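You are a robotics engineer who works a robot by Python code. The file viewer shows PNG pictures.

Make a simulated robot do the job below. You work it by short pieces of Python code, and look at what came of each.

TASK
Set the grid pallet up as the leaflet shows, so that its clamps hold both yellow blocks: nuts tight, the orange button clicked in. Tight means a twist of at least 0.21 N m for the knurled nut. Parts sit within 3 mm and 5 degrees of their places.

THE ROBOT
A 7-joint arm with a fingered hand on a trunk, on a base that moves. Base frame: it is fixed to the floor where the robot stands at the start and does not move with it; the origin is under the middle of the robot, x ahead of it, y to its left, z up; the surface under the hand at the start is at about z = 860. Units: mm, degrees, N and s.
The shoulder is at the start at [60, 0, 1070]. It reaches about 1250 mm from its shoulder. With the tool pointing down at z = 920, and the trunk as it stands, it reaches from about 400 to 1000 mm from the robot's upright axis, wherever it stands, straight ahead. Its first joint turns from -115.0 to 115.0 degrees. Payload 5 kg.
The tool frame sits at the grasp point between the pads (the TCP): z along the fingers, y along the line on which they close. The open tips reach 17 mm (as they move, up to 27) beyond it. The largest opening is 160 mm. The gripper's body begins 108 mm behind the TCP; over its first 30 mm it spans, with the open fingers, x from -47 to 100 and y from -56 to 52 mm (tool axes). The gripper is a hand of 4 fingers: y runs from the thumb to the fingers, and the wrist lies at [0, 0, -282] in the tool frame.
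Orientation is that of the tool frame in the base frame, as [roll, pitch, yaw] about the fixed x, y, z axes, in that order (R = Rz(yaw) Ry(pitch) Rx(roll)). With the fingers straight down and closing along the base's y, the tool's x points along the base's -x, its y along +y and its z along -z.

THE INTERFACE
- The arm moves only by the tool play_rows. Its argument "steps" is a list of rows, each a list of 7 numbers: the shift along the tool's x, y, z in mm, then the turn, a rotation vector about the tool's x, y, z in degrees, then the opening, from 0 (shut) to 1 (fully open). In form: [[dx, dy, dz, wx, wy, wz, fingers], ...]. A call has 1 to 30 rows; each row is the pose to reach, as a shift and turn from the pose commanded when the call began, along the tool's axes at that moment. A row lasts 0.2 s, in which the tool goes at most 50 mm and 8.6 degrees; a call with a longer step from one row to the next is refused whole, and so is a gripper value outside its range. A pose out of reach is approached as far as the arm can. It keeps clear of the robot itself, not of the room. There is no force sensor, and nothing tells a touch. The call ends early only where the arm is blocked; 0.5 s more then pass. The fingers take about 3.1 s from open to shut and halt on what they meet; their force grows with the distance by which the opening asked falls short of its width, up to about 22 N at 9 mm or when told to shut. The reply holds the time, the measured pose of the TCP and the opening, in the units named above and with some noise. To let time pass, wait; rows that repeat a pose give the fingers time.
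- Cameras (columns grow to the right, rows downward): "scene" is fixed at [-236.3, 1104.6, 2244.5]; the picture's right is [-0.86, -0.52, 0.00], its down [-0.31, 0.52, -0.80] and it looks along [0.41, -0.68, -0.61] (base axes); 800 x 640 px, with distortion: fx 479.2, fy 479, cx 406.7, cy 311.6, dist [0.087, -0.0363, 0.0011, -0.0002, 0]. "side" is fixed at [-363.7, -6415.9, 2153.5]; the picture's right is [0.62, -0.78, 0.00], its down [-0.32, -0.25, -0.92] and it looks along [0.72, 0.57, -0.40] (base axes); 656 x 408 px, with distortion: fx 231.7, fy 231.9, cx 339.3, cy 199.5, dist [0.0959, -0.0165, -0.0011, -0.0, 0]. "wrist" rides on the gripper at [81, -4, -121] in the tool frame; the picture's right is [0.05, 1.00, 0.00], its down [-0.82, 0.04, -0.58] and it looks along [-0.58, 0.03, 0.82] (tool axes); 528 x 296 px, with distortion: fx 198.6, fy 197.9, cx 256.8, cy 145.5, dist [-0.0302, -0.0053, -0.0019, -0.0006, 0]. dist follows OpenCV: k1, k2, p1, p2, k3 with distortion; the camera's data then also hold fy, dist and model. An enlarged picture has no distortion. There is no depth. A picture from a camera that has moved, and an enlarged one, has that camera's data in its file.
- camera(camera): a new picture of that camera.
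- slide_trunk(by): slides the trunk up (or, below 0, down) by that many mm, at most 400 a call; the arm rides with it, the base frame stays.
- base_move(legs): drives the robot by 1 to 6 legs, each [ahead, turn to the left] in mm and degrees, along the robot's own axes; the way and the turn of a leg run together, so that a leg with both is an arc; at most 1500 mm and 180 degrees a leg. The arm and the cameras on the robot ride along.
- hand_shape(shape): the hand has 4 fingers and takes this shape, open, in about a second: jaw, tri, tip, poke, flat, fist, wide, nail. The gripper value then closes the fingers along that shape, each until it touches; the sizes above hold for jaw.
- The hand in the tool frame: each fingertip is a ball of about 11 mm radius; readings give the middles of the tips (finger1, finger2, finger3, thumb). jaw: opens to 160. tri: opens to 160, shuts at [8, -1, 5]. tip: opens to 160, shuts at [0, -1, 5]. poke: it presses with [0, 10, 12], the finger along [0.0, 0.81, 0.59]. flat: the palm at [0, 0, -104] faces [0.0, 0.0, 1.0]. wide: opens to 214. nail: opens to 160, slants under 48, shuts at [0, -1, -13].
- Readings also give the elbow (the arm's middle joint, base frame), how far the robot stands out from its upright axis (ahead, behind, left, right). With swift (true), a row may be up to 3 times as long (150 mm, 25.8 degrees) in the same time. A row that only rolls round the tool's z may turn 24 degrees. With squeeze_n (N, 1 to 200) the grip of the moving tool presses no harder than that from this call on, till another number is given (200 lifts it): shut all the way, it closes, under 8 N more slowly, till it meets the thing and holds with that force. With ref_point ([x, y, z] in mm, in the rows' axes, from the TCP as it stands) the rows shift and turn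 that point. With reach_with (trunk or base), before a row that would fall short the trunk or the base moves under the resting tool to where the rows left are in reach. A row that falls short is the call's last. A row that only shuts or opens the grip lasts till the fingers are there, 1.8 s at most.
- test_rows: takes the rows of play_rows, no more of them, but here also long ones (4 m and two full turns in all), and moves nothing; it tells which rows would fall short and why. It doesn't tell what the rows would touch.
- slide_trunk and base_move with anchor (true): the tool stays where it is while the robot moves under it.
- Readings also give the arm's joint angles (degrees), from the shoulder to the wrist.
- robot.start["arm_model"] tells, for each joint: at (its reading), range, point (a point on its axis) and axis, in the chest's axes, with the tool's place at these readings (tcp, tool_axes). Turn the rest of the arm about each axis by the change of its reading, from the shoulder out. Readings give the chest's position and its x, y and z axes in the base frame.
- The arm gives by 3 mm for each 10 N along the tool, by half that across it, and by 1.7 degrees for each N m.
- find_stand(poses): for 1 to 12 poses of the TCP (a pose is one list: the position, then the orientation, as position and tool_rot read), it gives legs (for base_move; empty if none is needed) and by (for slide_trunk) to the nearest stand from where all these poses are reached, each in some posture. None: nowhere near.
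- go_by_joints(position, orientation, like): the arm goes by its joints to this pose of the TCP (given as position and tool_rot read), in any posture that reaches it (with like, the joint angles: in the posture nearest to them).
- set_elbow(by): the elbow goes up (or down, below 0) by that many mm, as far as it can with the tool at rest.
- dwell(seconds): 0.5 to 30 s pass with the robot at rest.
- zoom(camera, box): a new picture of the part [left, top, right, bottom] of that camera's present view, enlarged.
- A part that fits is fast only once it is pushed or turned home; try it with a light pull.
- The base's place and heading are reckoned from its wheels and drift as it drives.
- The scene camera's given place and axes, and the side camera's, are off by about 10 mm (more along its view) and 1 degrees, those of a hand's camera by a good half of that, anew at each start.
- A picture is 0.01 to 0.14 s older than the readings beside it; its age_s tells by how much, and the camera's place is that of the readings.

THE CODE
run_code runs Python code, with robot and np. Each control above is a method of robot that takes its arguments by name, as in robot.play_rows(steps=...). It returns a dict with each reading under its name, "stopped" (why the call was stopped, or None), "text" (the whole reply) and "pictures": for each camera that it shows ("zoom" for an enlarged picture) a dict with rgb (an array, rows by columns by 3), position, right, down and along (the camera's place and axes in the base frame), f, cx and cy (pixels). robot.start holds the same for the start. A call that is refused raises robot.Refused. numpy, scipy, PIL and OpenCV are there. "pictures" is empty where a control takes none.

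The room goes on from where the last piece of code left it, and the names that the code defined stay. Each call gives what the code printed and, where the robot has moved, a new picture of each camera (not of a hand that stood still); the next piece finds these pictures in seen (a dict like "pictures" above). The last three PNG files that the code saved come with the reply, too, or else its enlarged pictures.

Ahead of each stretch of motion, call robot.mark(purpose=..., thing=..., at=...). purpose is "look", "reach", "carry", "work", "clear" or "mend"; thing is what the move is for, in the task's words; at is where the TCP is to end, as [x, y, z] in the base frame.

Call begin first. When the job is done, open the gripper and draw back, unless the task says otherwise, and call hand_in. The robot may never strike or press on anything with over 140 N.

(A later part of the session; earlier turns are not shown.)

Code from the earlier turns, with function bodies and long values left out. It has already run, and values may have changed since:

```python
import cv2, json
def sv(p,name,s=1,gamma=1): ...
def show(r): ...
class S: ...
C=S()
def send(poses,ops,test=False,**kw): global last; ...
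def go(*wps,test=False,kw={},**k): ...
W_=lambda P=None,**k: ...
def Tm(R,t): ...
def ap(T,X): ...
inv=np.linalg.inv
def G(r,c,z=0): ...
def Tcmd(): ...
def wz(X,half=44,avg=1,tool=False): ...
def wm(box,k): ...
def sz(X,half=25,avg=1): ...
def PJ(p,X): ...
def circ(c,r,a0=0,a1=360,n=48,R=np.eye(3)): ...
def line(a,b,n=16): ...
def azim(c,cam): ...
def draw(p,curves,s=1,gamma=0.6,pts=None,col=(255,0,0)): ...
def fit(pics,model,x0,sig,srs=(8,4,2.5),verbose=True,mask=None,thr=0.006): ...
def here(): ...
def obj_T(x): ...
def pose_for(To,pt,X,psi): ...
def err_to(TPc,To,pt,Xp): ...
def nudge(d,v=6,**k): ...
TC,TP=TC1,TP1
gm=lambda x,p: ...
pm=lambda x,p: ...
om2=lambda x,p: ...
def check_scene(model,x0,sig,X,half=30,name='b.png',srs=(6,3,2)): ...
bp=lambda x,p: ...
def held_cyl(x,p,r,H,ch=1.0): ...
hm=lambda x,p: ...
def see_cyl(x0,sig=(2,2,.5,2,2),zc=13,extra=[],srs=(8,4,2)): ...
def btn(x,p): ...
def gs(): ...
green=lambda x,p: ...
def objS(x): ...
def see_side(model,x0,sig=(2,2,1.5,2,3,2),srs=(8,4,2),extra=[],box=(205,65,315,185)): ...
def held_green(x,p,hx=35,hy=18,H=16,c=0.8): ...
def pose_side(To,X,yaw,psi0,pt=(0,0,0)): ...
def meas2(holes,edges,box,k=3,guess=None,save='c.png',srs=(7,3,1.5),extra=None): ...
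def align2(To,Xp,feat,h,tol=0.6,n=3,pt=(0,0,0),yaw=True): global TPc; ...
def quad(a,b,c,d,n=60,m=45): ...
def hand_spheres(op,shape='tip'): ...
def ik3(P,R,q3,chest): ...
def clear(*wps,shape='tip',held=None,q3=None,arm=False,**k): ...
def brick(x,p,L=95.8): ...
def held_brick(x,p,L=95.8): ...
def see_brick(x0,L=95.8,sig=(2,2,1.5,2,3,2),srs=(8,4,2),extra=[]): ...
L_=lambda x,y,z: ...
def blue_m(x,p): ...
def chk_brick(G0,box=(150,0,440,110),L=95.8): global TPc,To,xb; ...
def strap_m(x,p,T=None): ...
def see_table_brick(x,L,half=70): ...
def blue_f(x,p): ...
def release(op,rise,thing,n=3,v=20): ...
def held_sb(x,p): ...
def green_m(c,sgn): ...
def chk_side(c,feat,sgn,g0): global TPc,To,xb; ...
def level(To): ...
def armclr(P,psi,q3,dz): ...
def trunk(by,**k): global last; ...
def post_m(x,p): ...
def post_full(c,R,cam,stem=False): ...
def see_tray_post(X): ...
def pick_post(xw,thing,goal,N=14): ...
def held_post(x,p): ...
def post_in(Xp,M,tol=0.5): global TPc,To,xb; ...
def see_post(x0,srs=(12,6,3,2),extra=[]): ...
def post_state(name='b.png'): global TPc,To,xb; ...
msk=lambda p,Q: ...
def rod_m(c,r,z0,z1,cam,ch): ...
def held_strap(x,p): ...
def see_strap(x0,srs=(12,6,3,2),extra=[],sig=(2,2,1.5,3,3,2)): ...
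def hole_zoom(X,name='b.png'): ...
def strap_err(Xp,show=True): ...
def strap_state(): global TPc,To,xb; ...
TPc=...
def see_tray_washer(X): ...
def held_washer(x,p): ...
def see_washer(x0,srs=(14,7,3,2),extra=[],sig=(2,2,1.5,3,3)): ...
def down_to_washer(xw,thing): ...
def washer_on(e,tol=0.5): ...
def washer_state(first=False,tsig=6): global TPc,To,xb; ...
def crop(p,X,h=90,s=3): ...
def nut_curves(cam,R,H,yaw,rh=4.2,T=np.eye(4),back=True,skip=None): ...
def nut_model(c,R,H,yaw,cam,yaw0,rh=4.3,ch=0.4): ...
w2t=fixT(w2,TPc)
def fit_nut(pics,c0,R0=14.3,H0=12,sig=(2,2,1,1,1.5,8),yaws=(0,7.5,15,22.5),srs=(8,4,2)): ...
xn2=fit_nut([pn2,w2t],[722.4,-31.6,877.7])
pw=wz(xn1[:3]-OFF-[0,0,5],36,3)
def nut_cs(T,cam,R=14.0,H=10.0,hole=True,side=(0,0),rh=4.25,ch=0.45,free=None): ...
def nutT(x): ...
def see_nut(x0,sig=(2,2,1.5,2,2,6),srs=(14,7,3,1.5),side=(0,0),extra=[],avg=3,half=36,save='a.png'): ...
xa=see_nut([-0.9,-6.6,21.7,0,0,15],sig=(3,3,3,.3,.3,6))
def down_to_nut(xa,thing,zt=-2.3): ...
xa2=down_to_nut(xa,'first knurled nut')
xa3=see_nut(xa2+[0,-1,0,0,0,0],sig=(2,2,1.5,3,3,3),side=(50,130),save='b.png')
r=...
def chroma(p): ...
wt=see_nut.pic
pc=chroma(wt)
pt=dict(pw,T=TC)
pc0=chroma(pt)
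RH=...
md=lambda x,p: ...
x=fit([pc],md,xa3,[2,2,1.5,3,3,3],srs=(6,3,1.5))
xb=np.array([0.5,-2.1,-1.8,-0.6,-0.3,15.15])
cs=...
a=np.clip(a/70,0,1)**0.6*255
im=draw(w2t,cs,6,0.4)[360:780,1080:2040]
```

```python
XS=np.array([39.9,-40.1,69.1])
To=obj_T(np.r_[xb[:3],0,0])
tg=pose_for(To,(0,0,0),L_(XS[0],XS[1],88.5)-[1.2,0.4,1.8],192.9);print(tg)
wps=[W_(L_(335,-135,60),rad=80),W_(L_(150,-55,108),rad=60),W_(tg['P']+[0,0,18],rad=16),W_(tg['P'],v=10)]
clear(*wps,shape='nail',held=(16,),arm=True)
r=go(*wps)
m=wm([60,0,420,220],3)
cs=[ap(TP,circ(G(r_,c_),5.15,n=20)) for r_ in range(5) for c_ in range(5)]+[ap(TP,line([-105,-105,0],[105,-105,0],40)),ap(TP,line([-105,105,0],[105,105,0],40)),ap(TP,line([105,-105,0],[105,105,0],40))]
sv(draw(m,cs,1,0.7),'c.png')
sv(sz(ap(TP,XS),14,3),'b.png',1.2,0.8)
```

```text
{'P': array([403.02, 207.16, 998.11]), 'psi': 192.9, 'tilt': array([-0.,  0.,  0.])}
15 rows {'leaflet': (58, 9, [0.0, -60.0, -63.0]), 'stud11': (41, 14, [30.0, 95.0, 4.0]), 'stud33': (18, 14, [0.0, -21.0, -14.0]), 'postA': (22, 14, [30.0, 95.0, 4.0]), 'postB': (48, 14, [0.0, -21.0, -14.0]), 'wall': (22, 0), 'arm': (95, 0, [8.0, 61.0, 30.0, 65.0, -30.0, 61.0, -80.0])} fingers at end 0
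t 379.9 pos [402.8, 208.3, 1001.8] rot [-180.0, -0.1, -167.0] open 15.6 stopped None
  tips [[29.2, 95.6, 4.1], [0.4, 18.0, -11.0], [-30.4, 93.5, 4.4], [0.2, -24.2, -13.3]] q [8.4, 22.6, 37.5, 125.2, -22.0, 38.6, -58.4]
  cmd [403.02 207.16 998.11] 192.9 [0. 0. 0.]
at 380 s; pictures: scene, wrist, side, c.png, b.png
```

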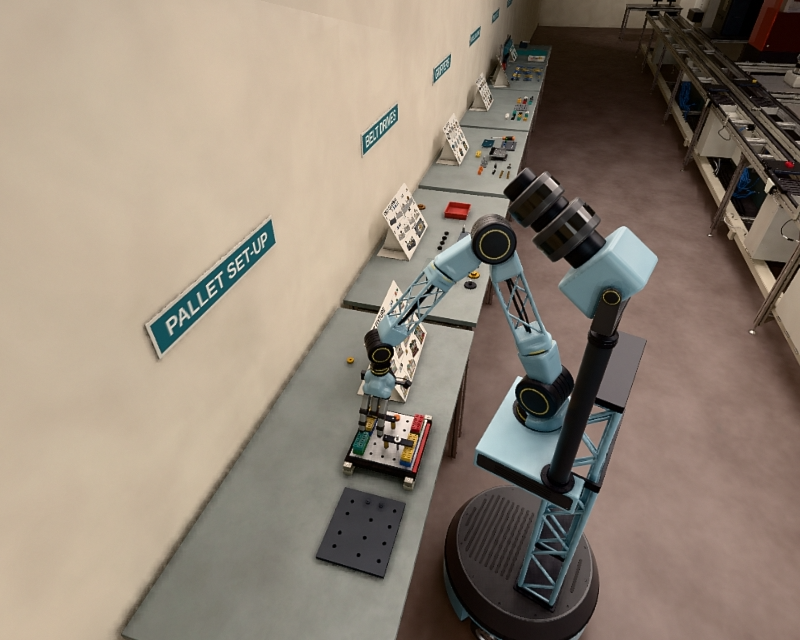

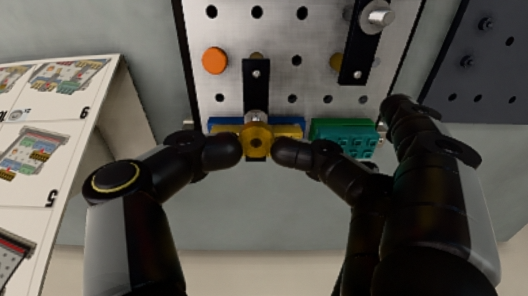

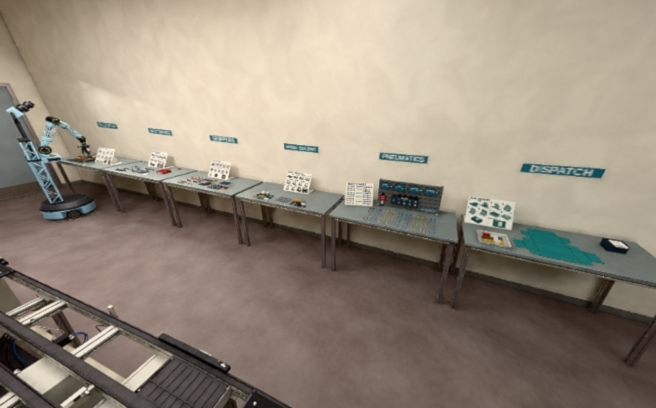

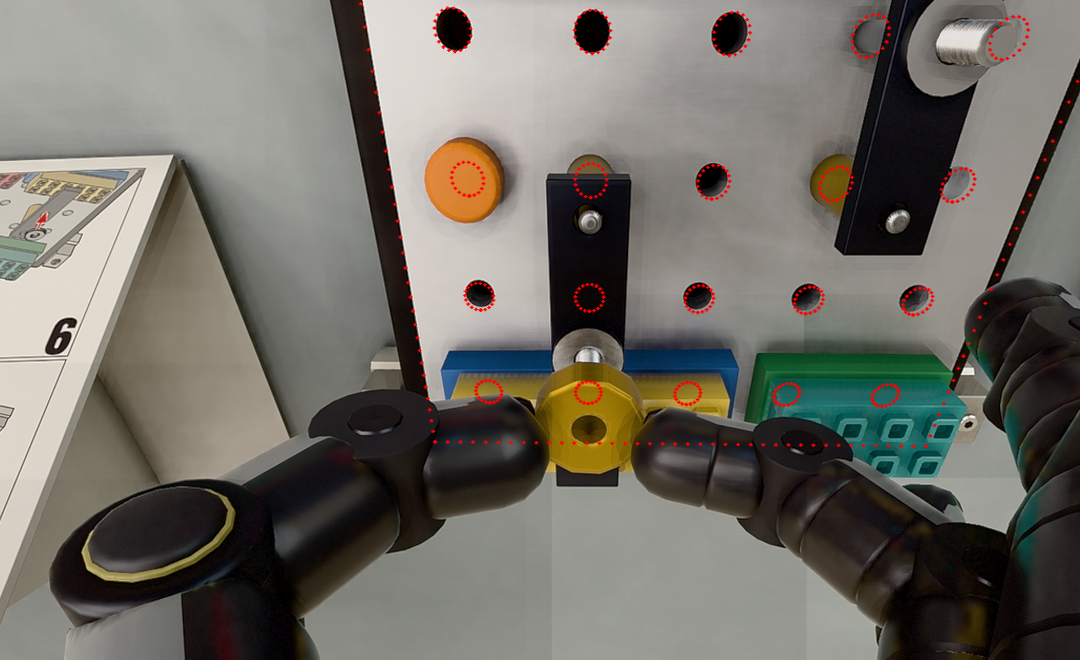

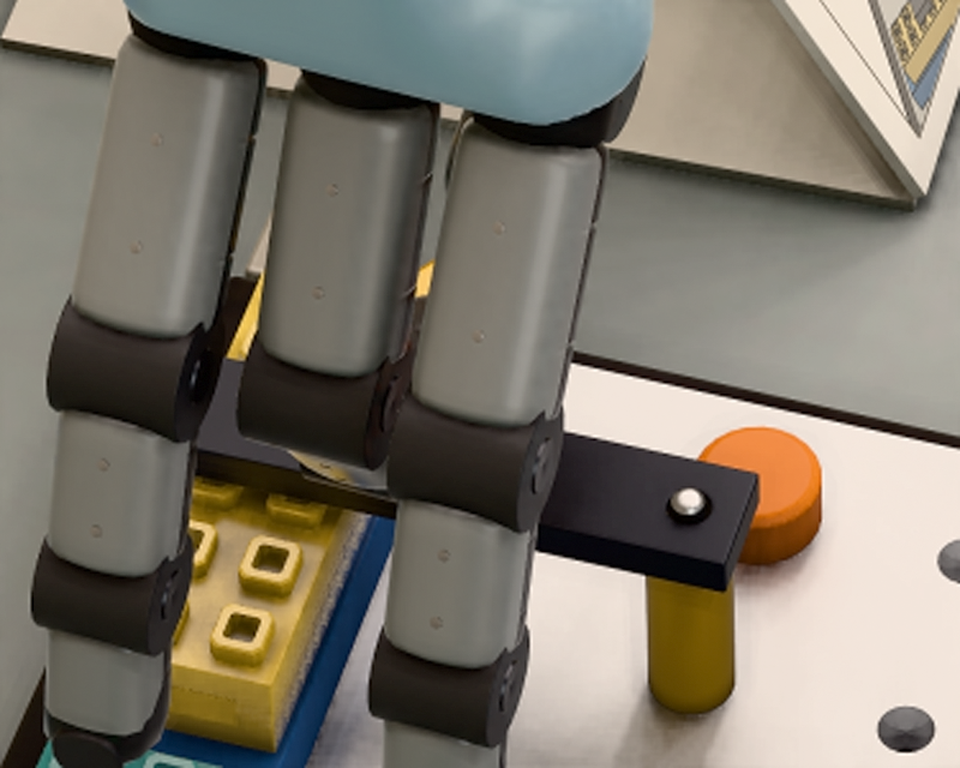

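```python
MN=dict(holes=[(1,4),(1,3),(1,2),(2,2),(3,4),(3,2),(3,1)],edges=[([-45,-105,0],[50,-105,0])],box=(175,0,345,112),k=4)
def nut_over(x): return [ap(Tcmd(),c) for c in nut_cs(nutT(x),TC[:3,3],side=(50,130))+[ap(nutT(x),circ([0,0,-0.2],13.9,0,360,13))]]
def nut_state(first=False,M=None):
    global TPc,To
    TPc=meas2(**(M or MN),guess=TP@Tm(np.eye(3),[0,-0.5,-2]) if first else TPc,save='c.png' if first else None)
    wa=wz([0.5,-2.1,2],36,3,tool=True);nut_state.pic=dict(wa,T=TC)
    sv(draw(wa,nut_over(xb)+[circ(ap(TPc,XS),3.0,n=24)],2,0.6),'a.png')
    To=obj_T(xb);e=err_to(TPc,To,(0,0,-14),XS);print('nut bottom err',e,'pallet in cmd',ap(inv(TP),TPc[:3,3]));return e
e=nut_state(True)
```

```text
fit [-0.    0.36 -0.73 -0.14  0.09 -0.05] sd [0.03 0.03 0.11 0.09 0.12 0.03] n 234 / 234 med px 0.02
nut bottom err [-1.26  0.07  6.29] pallet in cmd [-0.   -0.14 -2.73]
at 380 s; pictures: c.png, a.png
```

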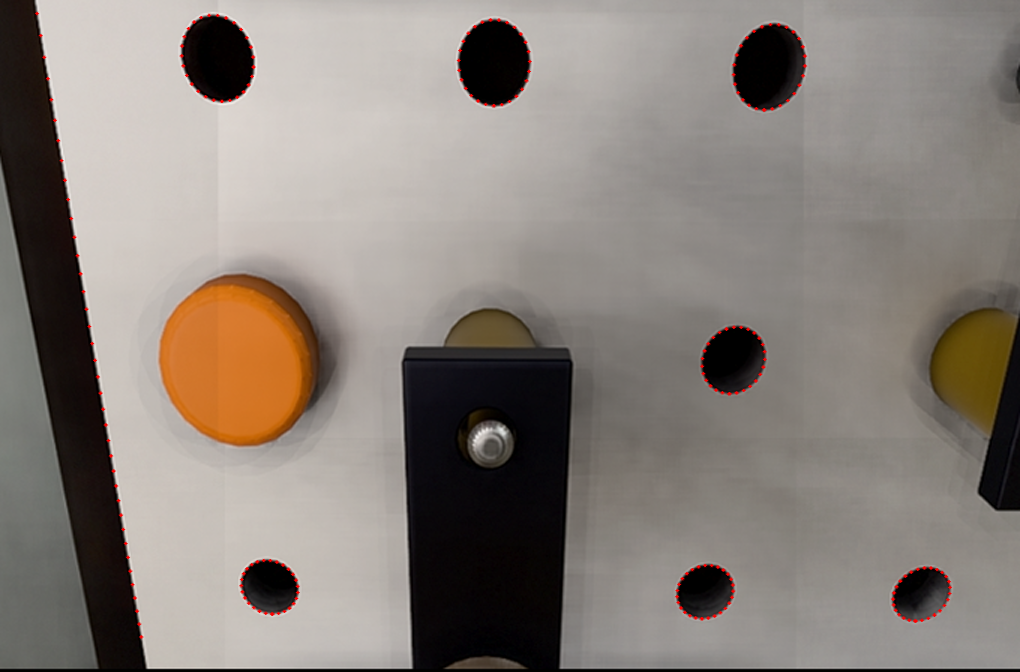

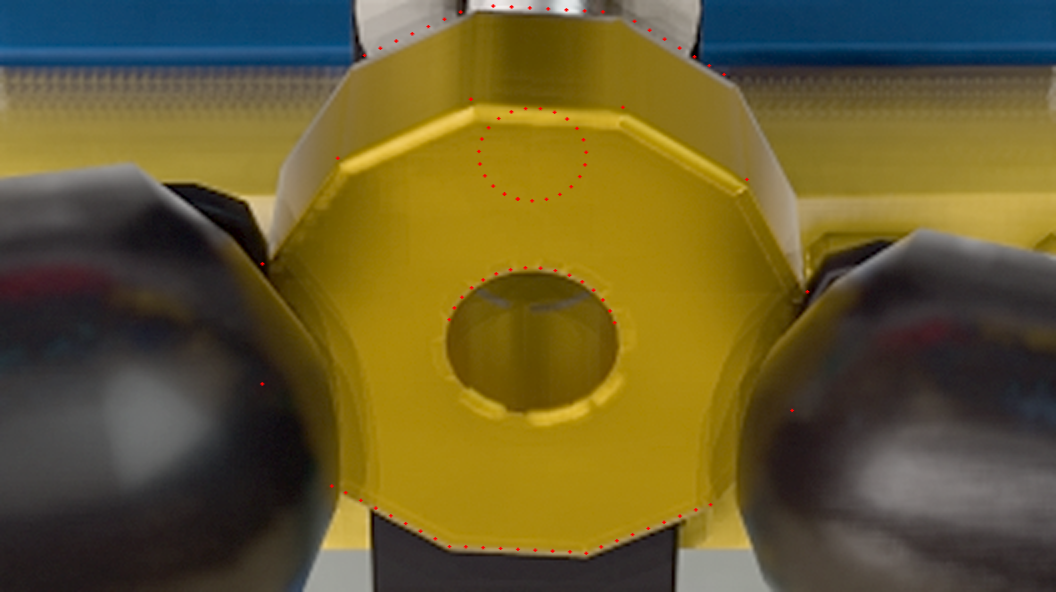

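```python
xb=np.array([0.25,-2.1,-1.8,-0.5,0,15.15])
nudge([0.35,-0.25,-4.5],v=3);e=nut_state()
```

```text
t 380.6 pos [403.6, 207.8, 995.3] rot [179.9, -0.1, -167.1] open 15.7 stopped None
  tips [[29.2, 95.6, 4.1], [0.4, 18.0, -11.0], [-30.4, 93.5, 4.4], [0.2, -24.2, -13.3]] q [8.1, 23.2, 37.1, 125.2, -22.5, 38.2, -58.0]
  cmd [403.42 207.02 993.61] 192.9 [0. 0. 0.]
fit [-0.95 -0.07  0.39 -0.06  0.04  0.07] sd [0.03 0.03 0.1  0.09 0.12 0.03] n 233 / 234 med px 0.01
nut bottom err [ 0.12 -0.26  1.38] pallet in cmd [-0.95 -0.21 -2.34]
at 381 s; pictures: scene, wrist, side, a.png
```

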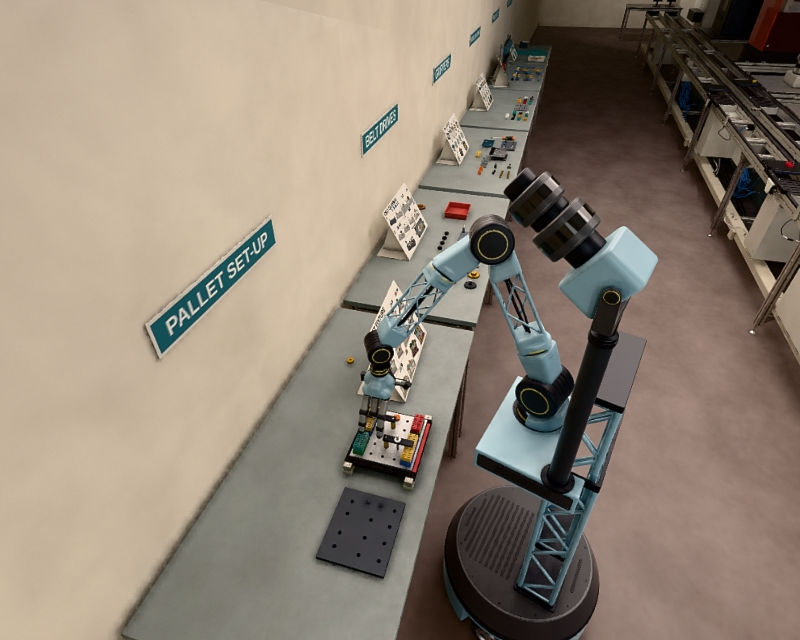

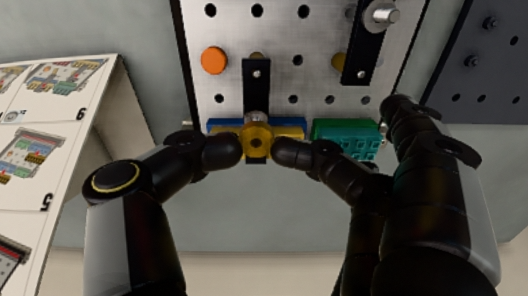

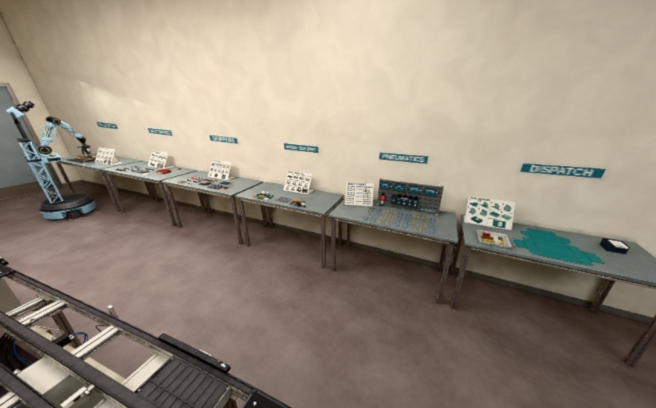

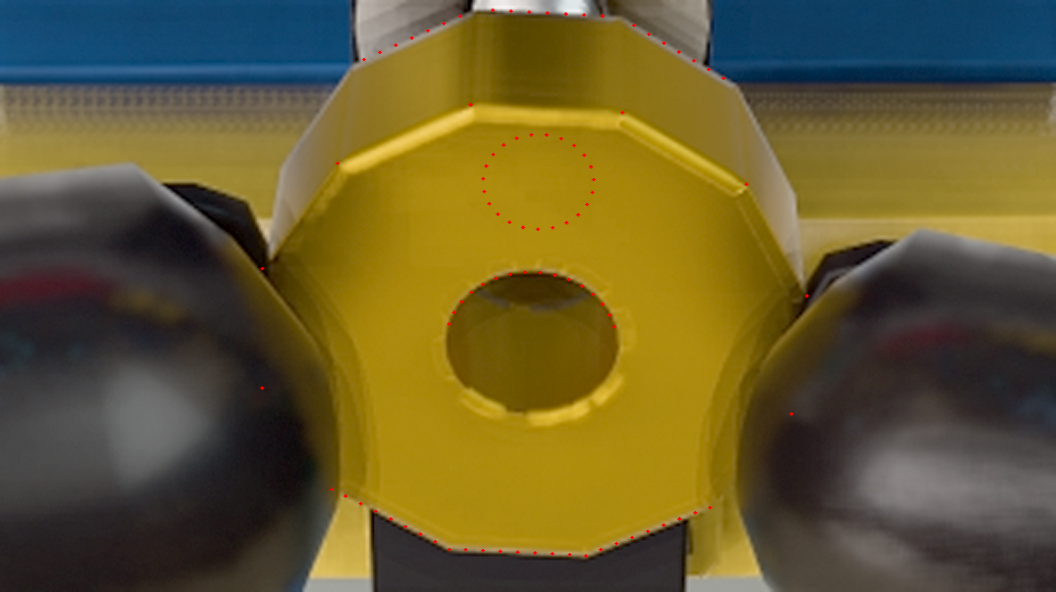

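```python
nudge([0,0.1,-4.4],v=1.5);e=nut_state()
```

```text
t 381.4 pos [404.5, 208.2, 991.6] rot [-180.0, -0.1, -167.1] open 15.7 stopped None
  tips [[29.2, 95.6, 4.1], [0.4, 18.0, -11.0], [-30.4, 93.5, 4.4], [0.2, -24.2, -13.3]] q [7.7, 23.5, 36.8, 125.3, -22.9, 37.7, -57.6]
  cmd [403.4  207.11 989.21] 192.9 [0. 0. 0.]
fit [ 0.28 -0.01 -0.5   0.    0.02  0.01] sd [0.03 0.03 0.1  0.09 0.12 0.02] n 234 / 234 med px 0.01
nut bottom err [-0.17 -0.13 -2.5 ] pallet in cmd [-0.67 -0.22 -2.84]
at 381 s; pictures: scene, wrist, side, a.png
```

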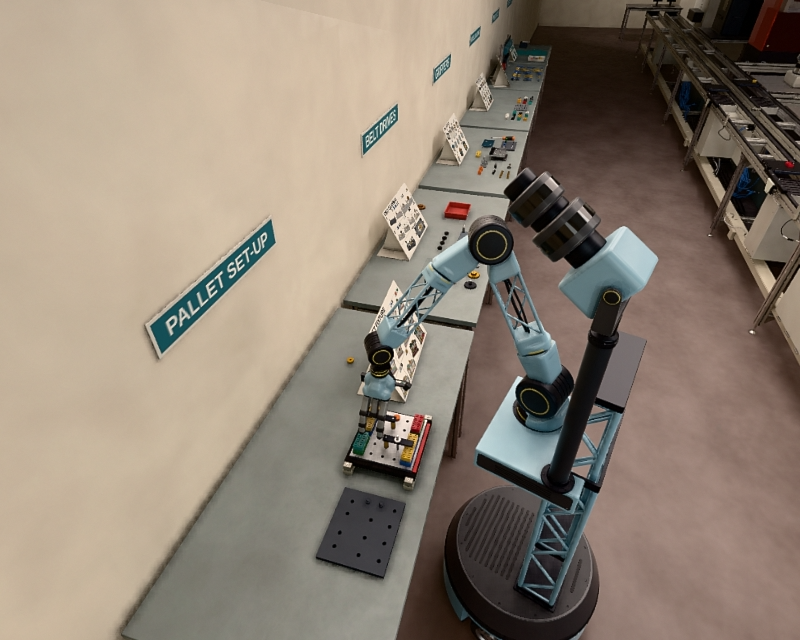

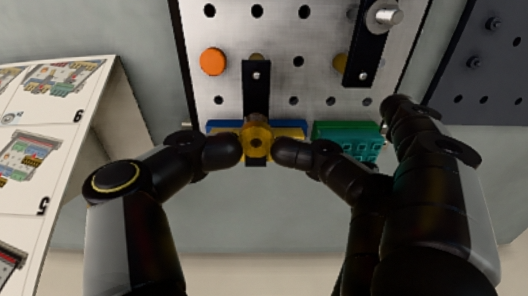

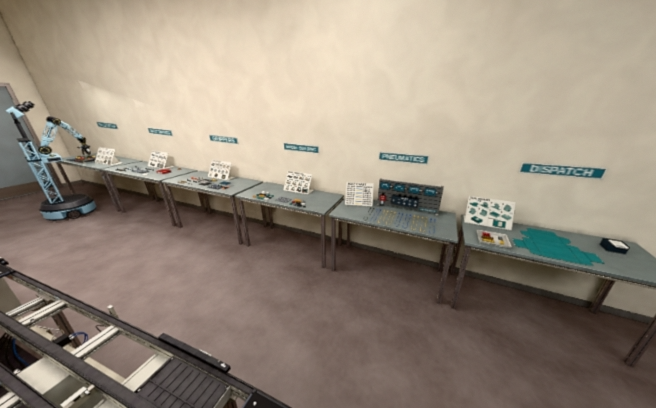

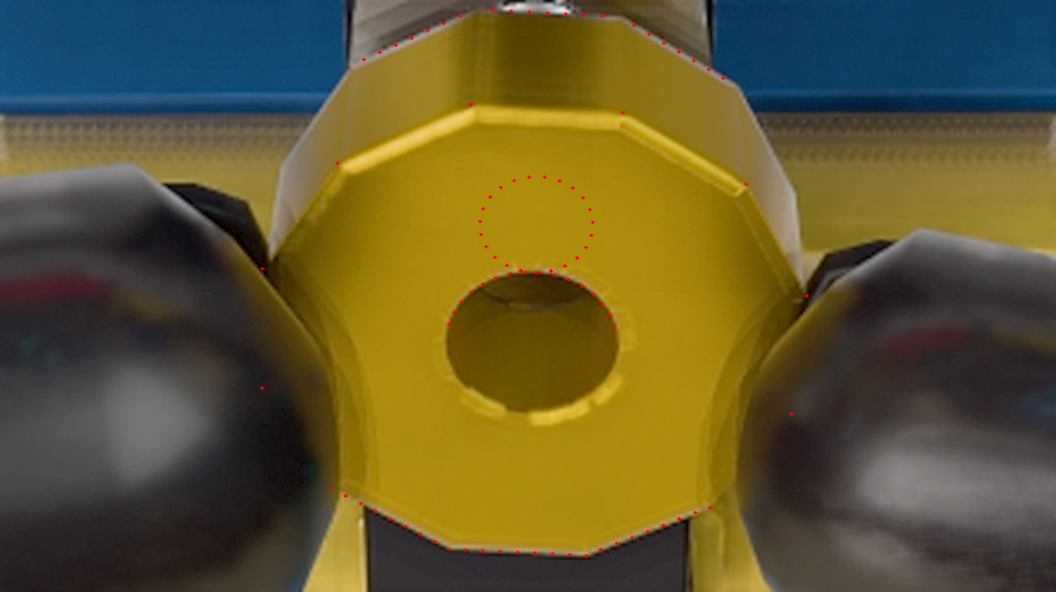

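```python
nudge([0,0,-2.5],v=1.5);e=nut_state()
```

```text
t 382.2 pos [404.5, 207.3, 988.3] rot [-180.0, -0.1, -167.1] open 15.6 stopped None
  tips [[29.2, 95.6, 4.1], [0.4, 18.0, -11.0], [-30.4, 93.5, 4.4], [0.2, -24.2, -13.3]] q [7.5, 23.8, 36.5, 125.4, -23.3, 37.4, -57.3]
  cmd [403.4  207.11 986.71] 192.9 [0. 0. 0.]
fit [ 0.09  0.03  0.43  0.02  0.   -0.01] sd [0.03 0.03 0.1  0.09 0.12 0.02] n 234 / 234 med px 0.02
nut bottom err [-0.25 -0.13 -5.42] pallet in cmd [-0.59 -0.19 -2.41]
at 382 s; pictures: scene, wrist, side, a.png
```

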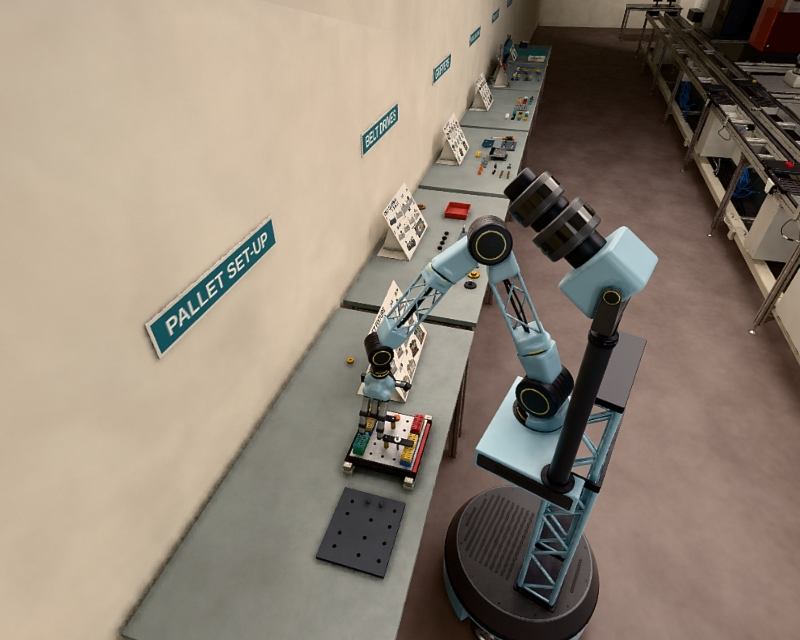

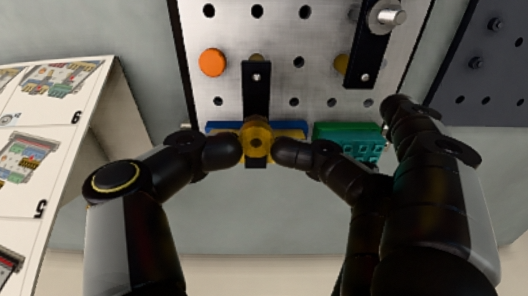

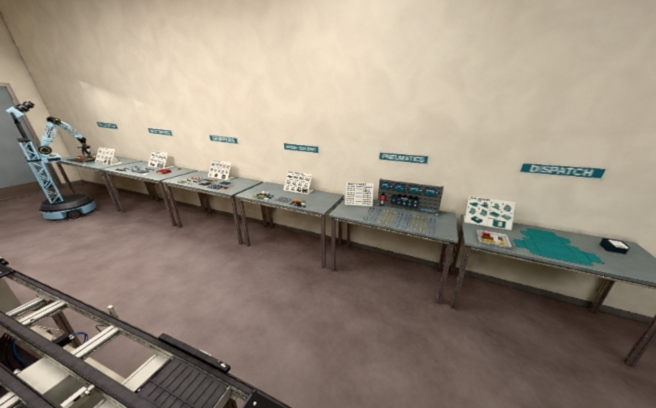

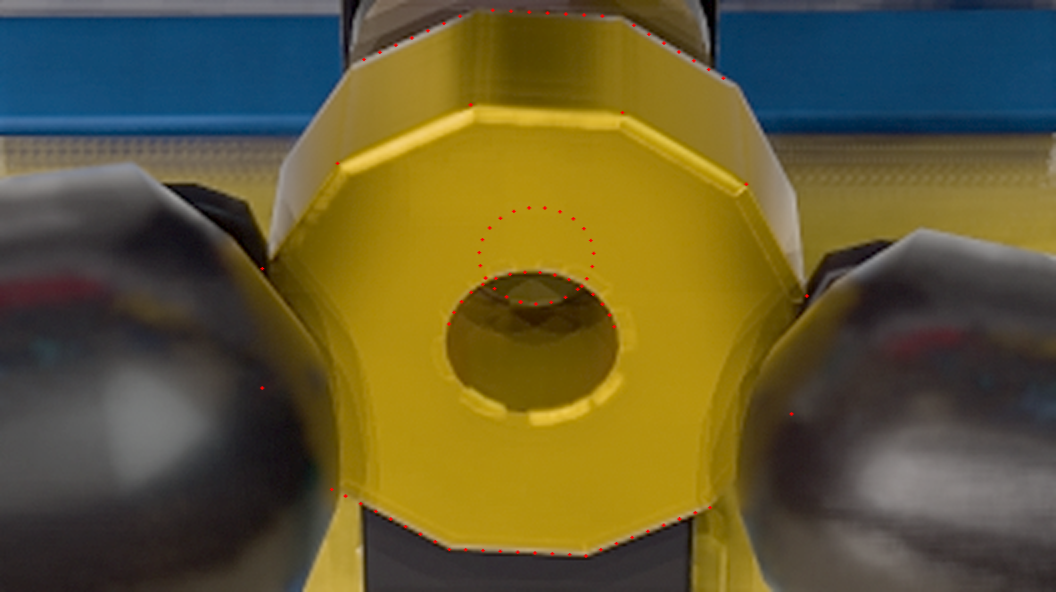

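```python
nudge([0.1,0,-3.0],v=1.5);e=nut_state()
```

```text
t 383.1 pos [404.9, 207.9, 985.5] rot [-180.0, -0.1, -167.1] open 15.6 stopped None
  tips [[29.2, 95.6, 4.1], [0.4, 18.0, -11.0], [-30.4, 93.5, 4.4], [0.2, -24.2, -13.3]] q [7.3, 24.1, 36.3, 125.5, -23.5, 37.1, -57.1]
  cmd [403.49 207.14 983.71] 192.9 [0. 0. 0.]
fit [ 0.22 -0.15  0.18  0.01  0.   -0.02] sd [0.03 0.03 0.1  0.09 0.11 0.02] n 233 / 234 med px 0.02
nut bottom err [-0.35  0.05 -8.59] pallet in cmd [-0.36 -0.34 -2.23]
at 383 s; pictures: scene, wrist, side, a.png
```

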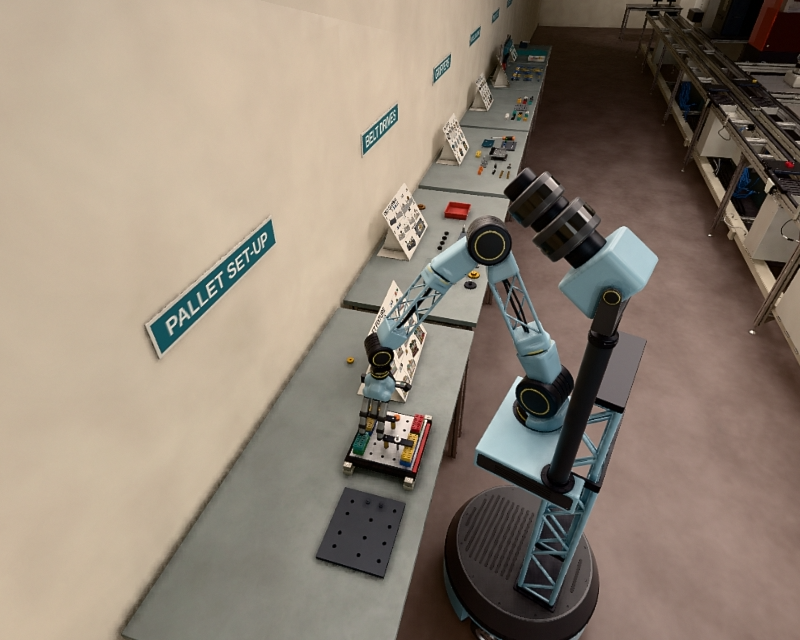

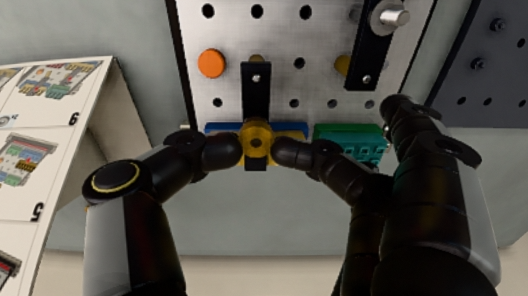

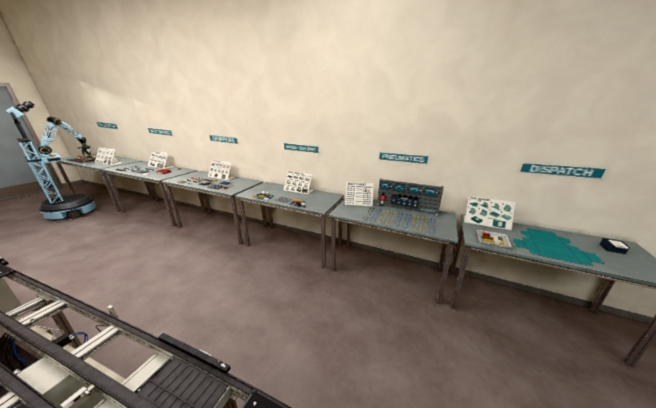

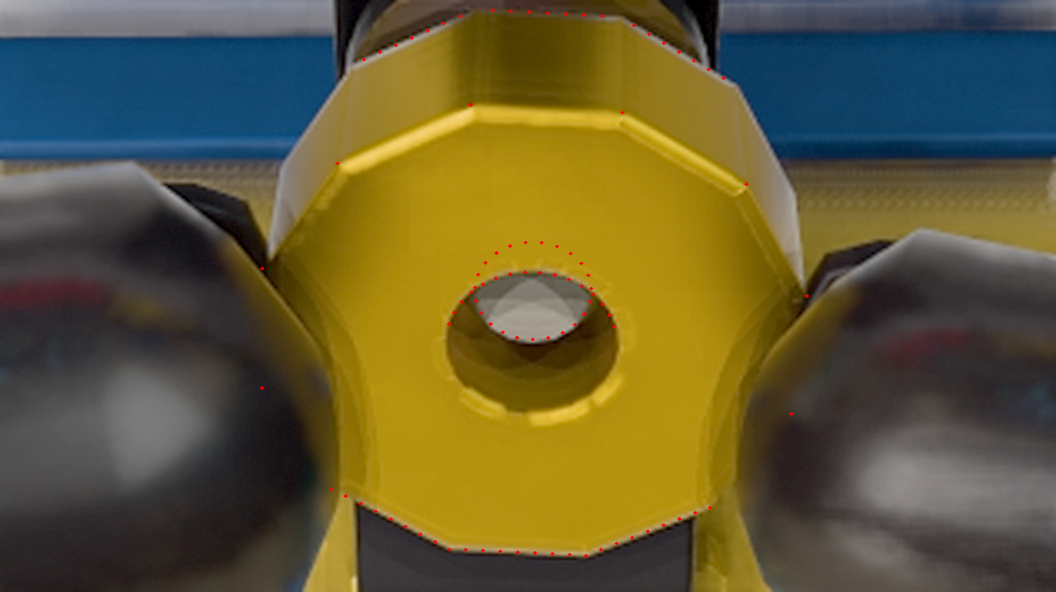

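```python
nudge([0.2,0,-4.5],v=2);e=nut_state()
```

```text
t 384.1 pos [405.9, 207.2, 981.1] rot [-180.0, -0.1, -167.1] open 2.9 stopped None
  tips [[30.0, 111.4, -5.3], [-0.6, 7.4, -14.4], [-30.0, 112.1, -4.8], [0.1, -15.4, -16.0]] q [6.9, 24.6, 35.9, 125.5, -24.0, 36.7, -56.7]
  cmd [403.69 207.19 979.21] 192.9 [0. 0. 0.]
fit [-1.21 -0.16  0.36 -0.01 -0.02 -0.01] sd [0.03 0.03 0.1  0.08 0.12 0.03] n 216 / 234 med px 0.04
nut bottom err [  1.1    0.23 -13.46] pallet in cmd [-1.58 -0.5  -1.87]
at 384 s; pictures: scene, wrist, side, a.png
```

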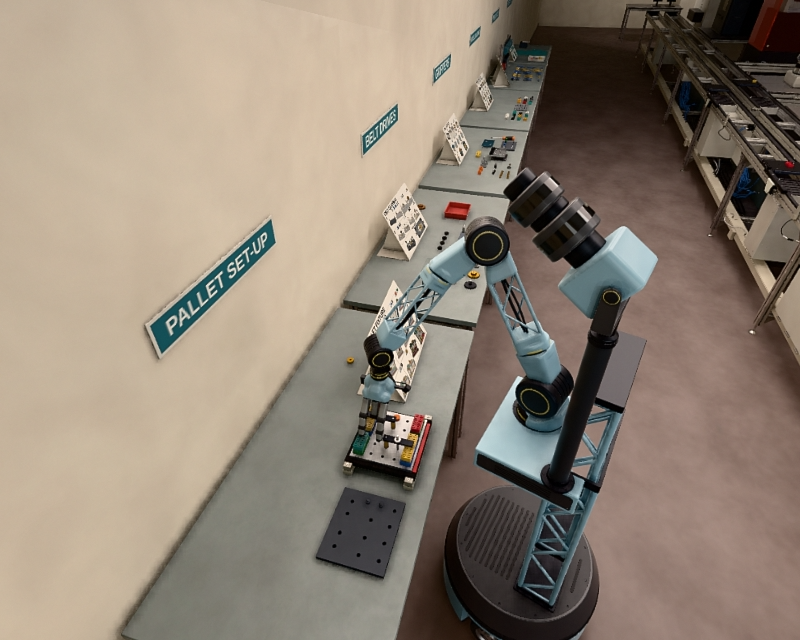

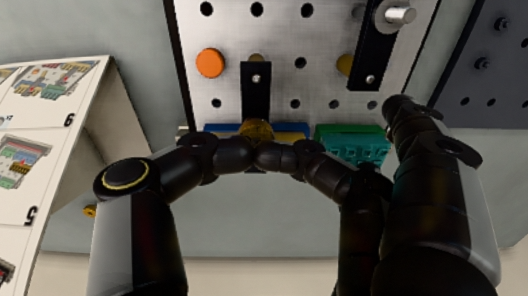

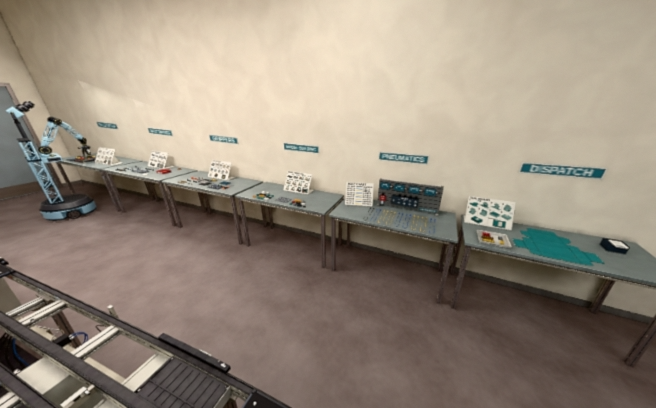

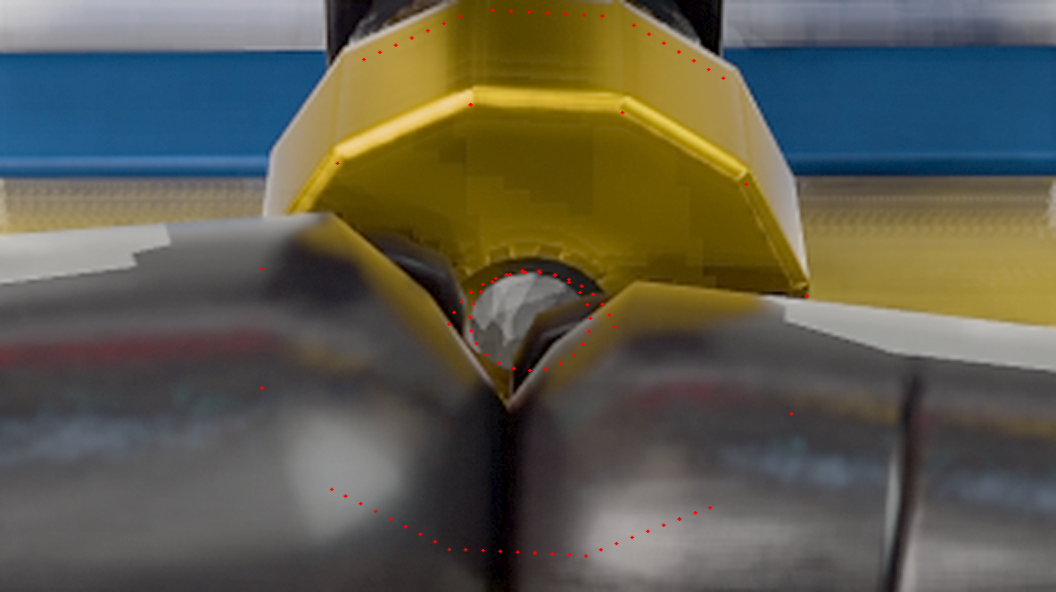

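```python
robot.mark(purpose='clear',thing='first knurled nut',at=(C.P+[0,0,34]).tolist())
P0=C.P.copy()
r=send([(P0+[0,0,z],C.psi,C.tilt) for z in (4,13,25,32,34)],[0,0.2,0.25,0.3,0.3])
TPc=meas2(**MN,guess=TPc,save=None)
t0=ap(inv(Tcmd()),ap(TPc,[39.9,-40.1,70.4]));print(t0)
xq=see_nut(np.r_[t0,0,0,15],sig=(1,1,1.5,1,1,6),srs=(7,3,1.5))
print('nut top, pallet frame',ap(inv(TPc)@Tcmd(),xq[:3]))
sv(sz(ap(TP,XS),14,3),'b.png',1.2,0.8)
```

```text
t 385.6 pos [405.3, 208.1, 1016.7] rot [-180.0, -0.1, -167.1] open 46.5 stopped None
  tips [[30.1, 124.3, -13.4], [0.3, 31.7, -11.1], [-30.0, 123.9, -15.8], [0.5, -32.7, -13.0]] q [9.3, 21.4, 38.4, 124.5, -20.4, 40.3, -59.8]
  cmd [ 403.69  207.19 1013.21] 192.9 [0. 0. 0.]
fit [ 0.05  0.34  0.07 -0.04  0.01  0.01] sd [0.03 0.03 0.12 0.1  0.14 0.03] n 228 / 234 med px 0.01
[ 1.25 -1.8  31.34]
fit [ 2.12 -1.94 30.1   0.05 -0.37 14.8 ] sd [0.1  0.03 0.2  0.38 0.35 0.58] n 100 / 100 med px 0.27
nut top, pallet frame [ 39.02 -40.2   71.64]
at 386 s; pictures: scene, wrist, side, a.png, b.png
```

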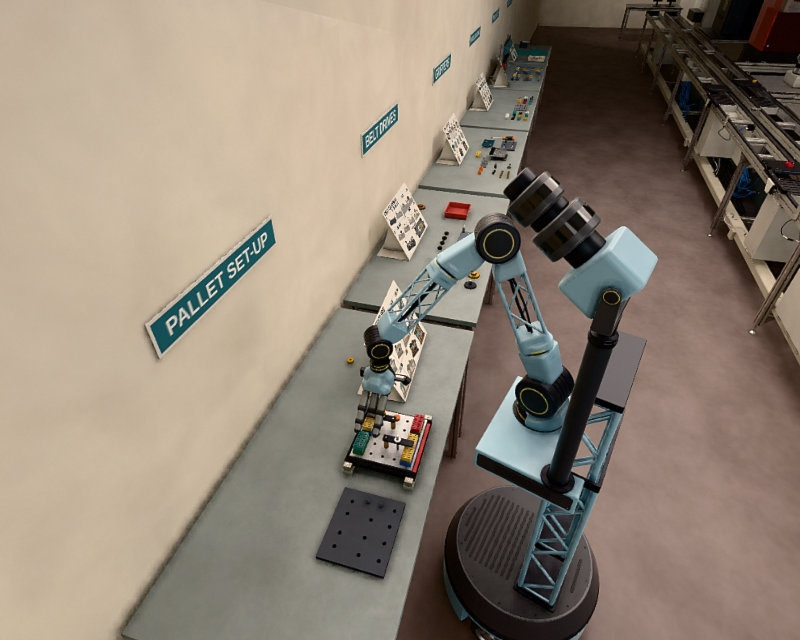

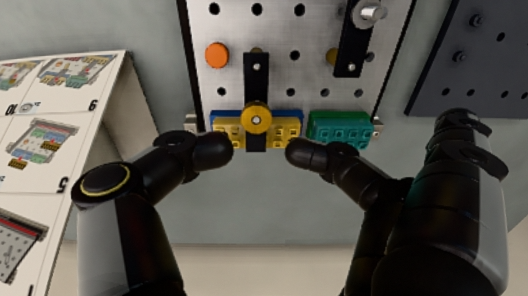

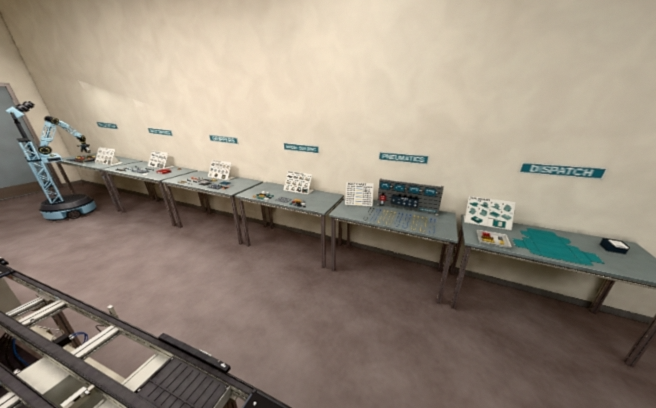

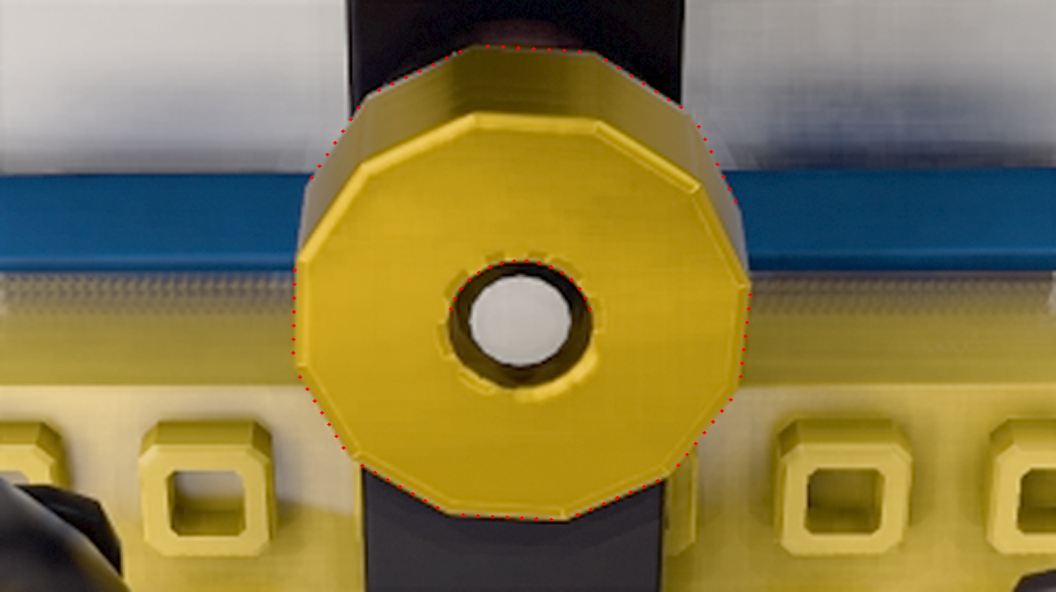

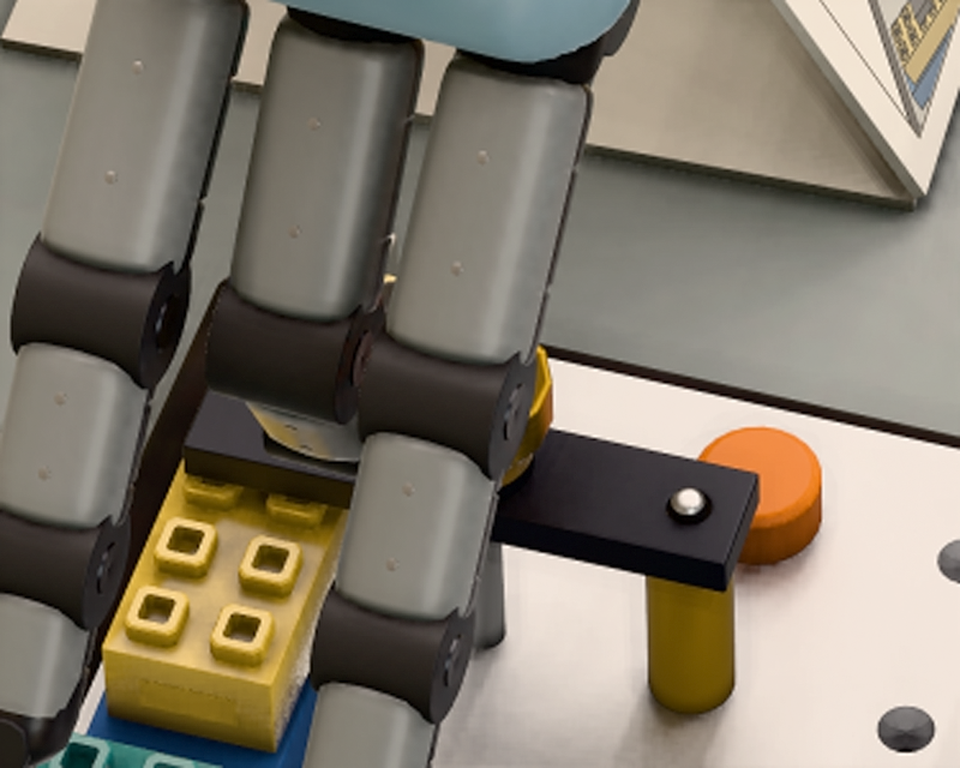

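```python
def axis_P(z,TPc_,ofs=(0,0)): return ap(TPc_,[XS[0]+ofs[0],XS[1]+ofs[1],z])
Pg=axis_P(70.0,TPc,(0.3,0.1))
robot.mark(purpose='reach',thing='first knurled nut',at=Pg.tolist())
r=robot.hand_shape(shape='tip');last=r;C.op=1.0;show(r)
P0=C.P.copy();n=12
u=np.clip((np.arange(1,n+1)-2)/(n-2),0,1);u=3*u*u-2*u**3
r=send([(P0+(Pg-P0)*t,C.psi,C.tilt) for t in u],[0.235]*n)
print({k:v for k,v in r.items() if 'allow' in k})
TPc=meas2(**MN,guess=TPc,save=None)
print('TCP in pallet frame',ap(inv(TPc),C.P))
sv(wz([0,0,2],50,2,tool=True),'a.png',2,0.6)
sv(sz(ap(TP,XS),14,3),'b.png',1.2,0.8)
```

```text
t 386.5 pos [405.2, 208.2, 1016.5] rot [-180.0, -0.1, -167.1] open 160.0 stopped None
  tips [[30.1, 124.3, -13.4], [0.0, 90.1, 5.1], [-30.0, 123.9, -15.8], [0.5, -90.8, 4.8]] q [9.3, 21.4, 38.4, 124.5, -20.5, 40.3, -59.8]
t 391.8 pos [404.8, 205.8, 984.0] rot [-180.0, -0.1, -167.1] open 38.1 stopped None
  tips [[30.1, 124.3, -13.4], [0.4, 28.4, 5.9], [-30.0, 123.2, -14.1], [0.2, -32.4, 4.4]] q [7.2, 24.2, 36.0, 125.6, -23.7, 36.7, -57.1]
  cmd [403.13 205.33 981.47] 192.9 [0. 0. 0.]
{"joints allow a turn about the tool's z of": [310.0, -150.0]}
fit [ 0.41  0.07  0.07  0.04 -0.02  0.01] sd [0.03 0.03 0.09 0.08 0.11 0.02] n 233 / 234 med px 0.02
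TCP in pallet frame [ 39.81 -40.02  69.94]
at 392 s; pictures: scene, wrist, side, a.png, b.png
```

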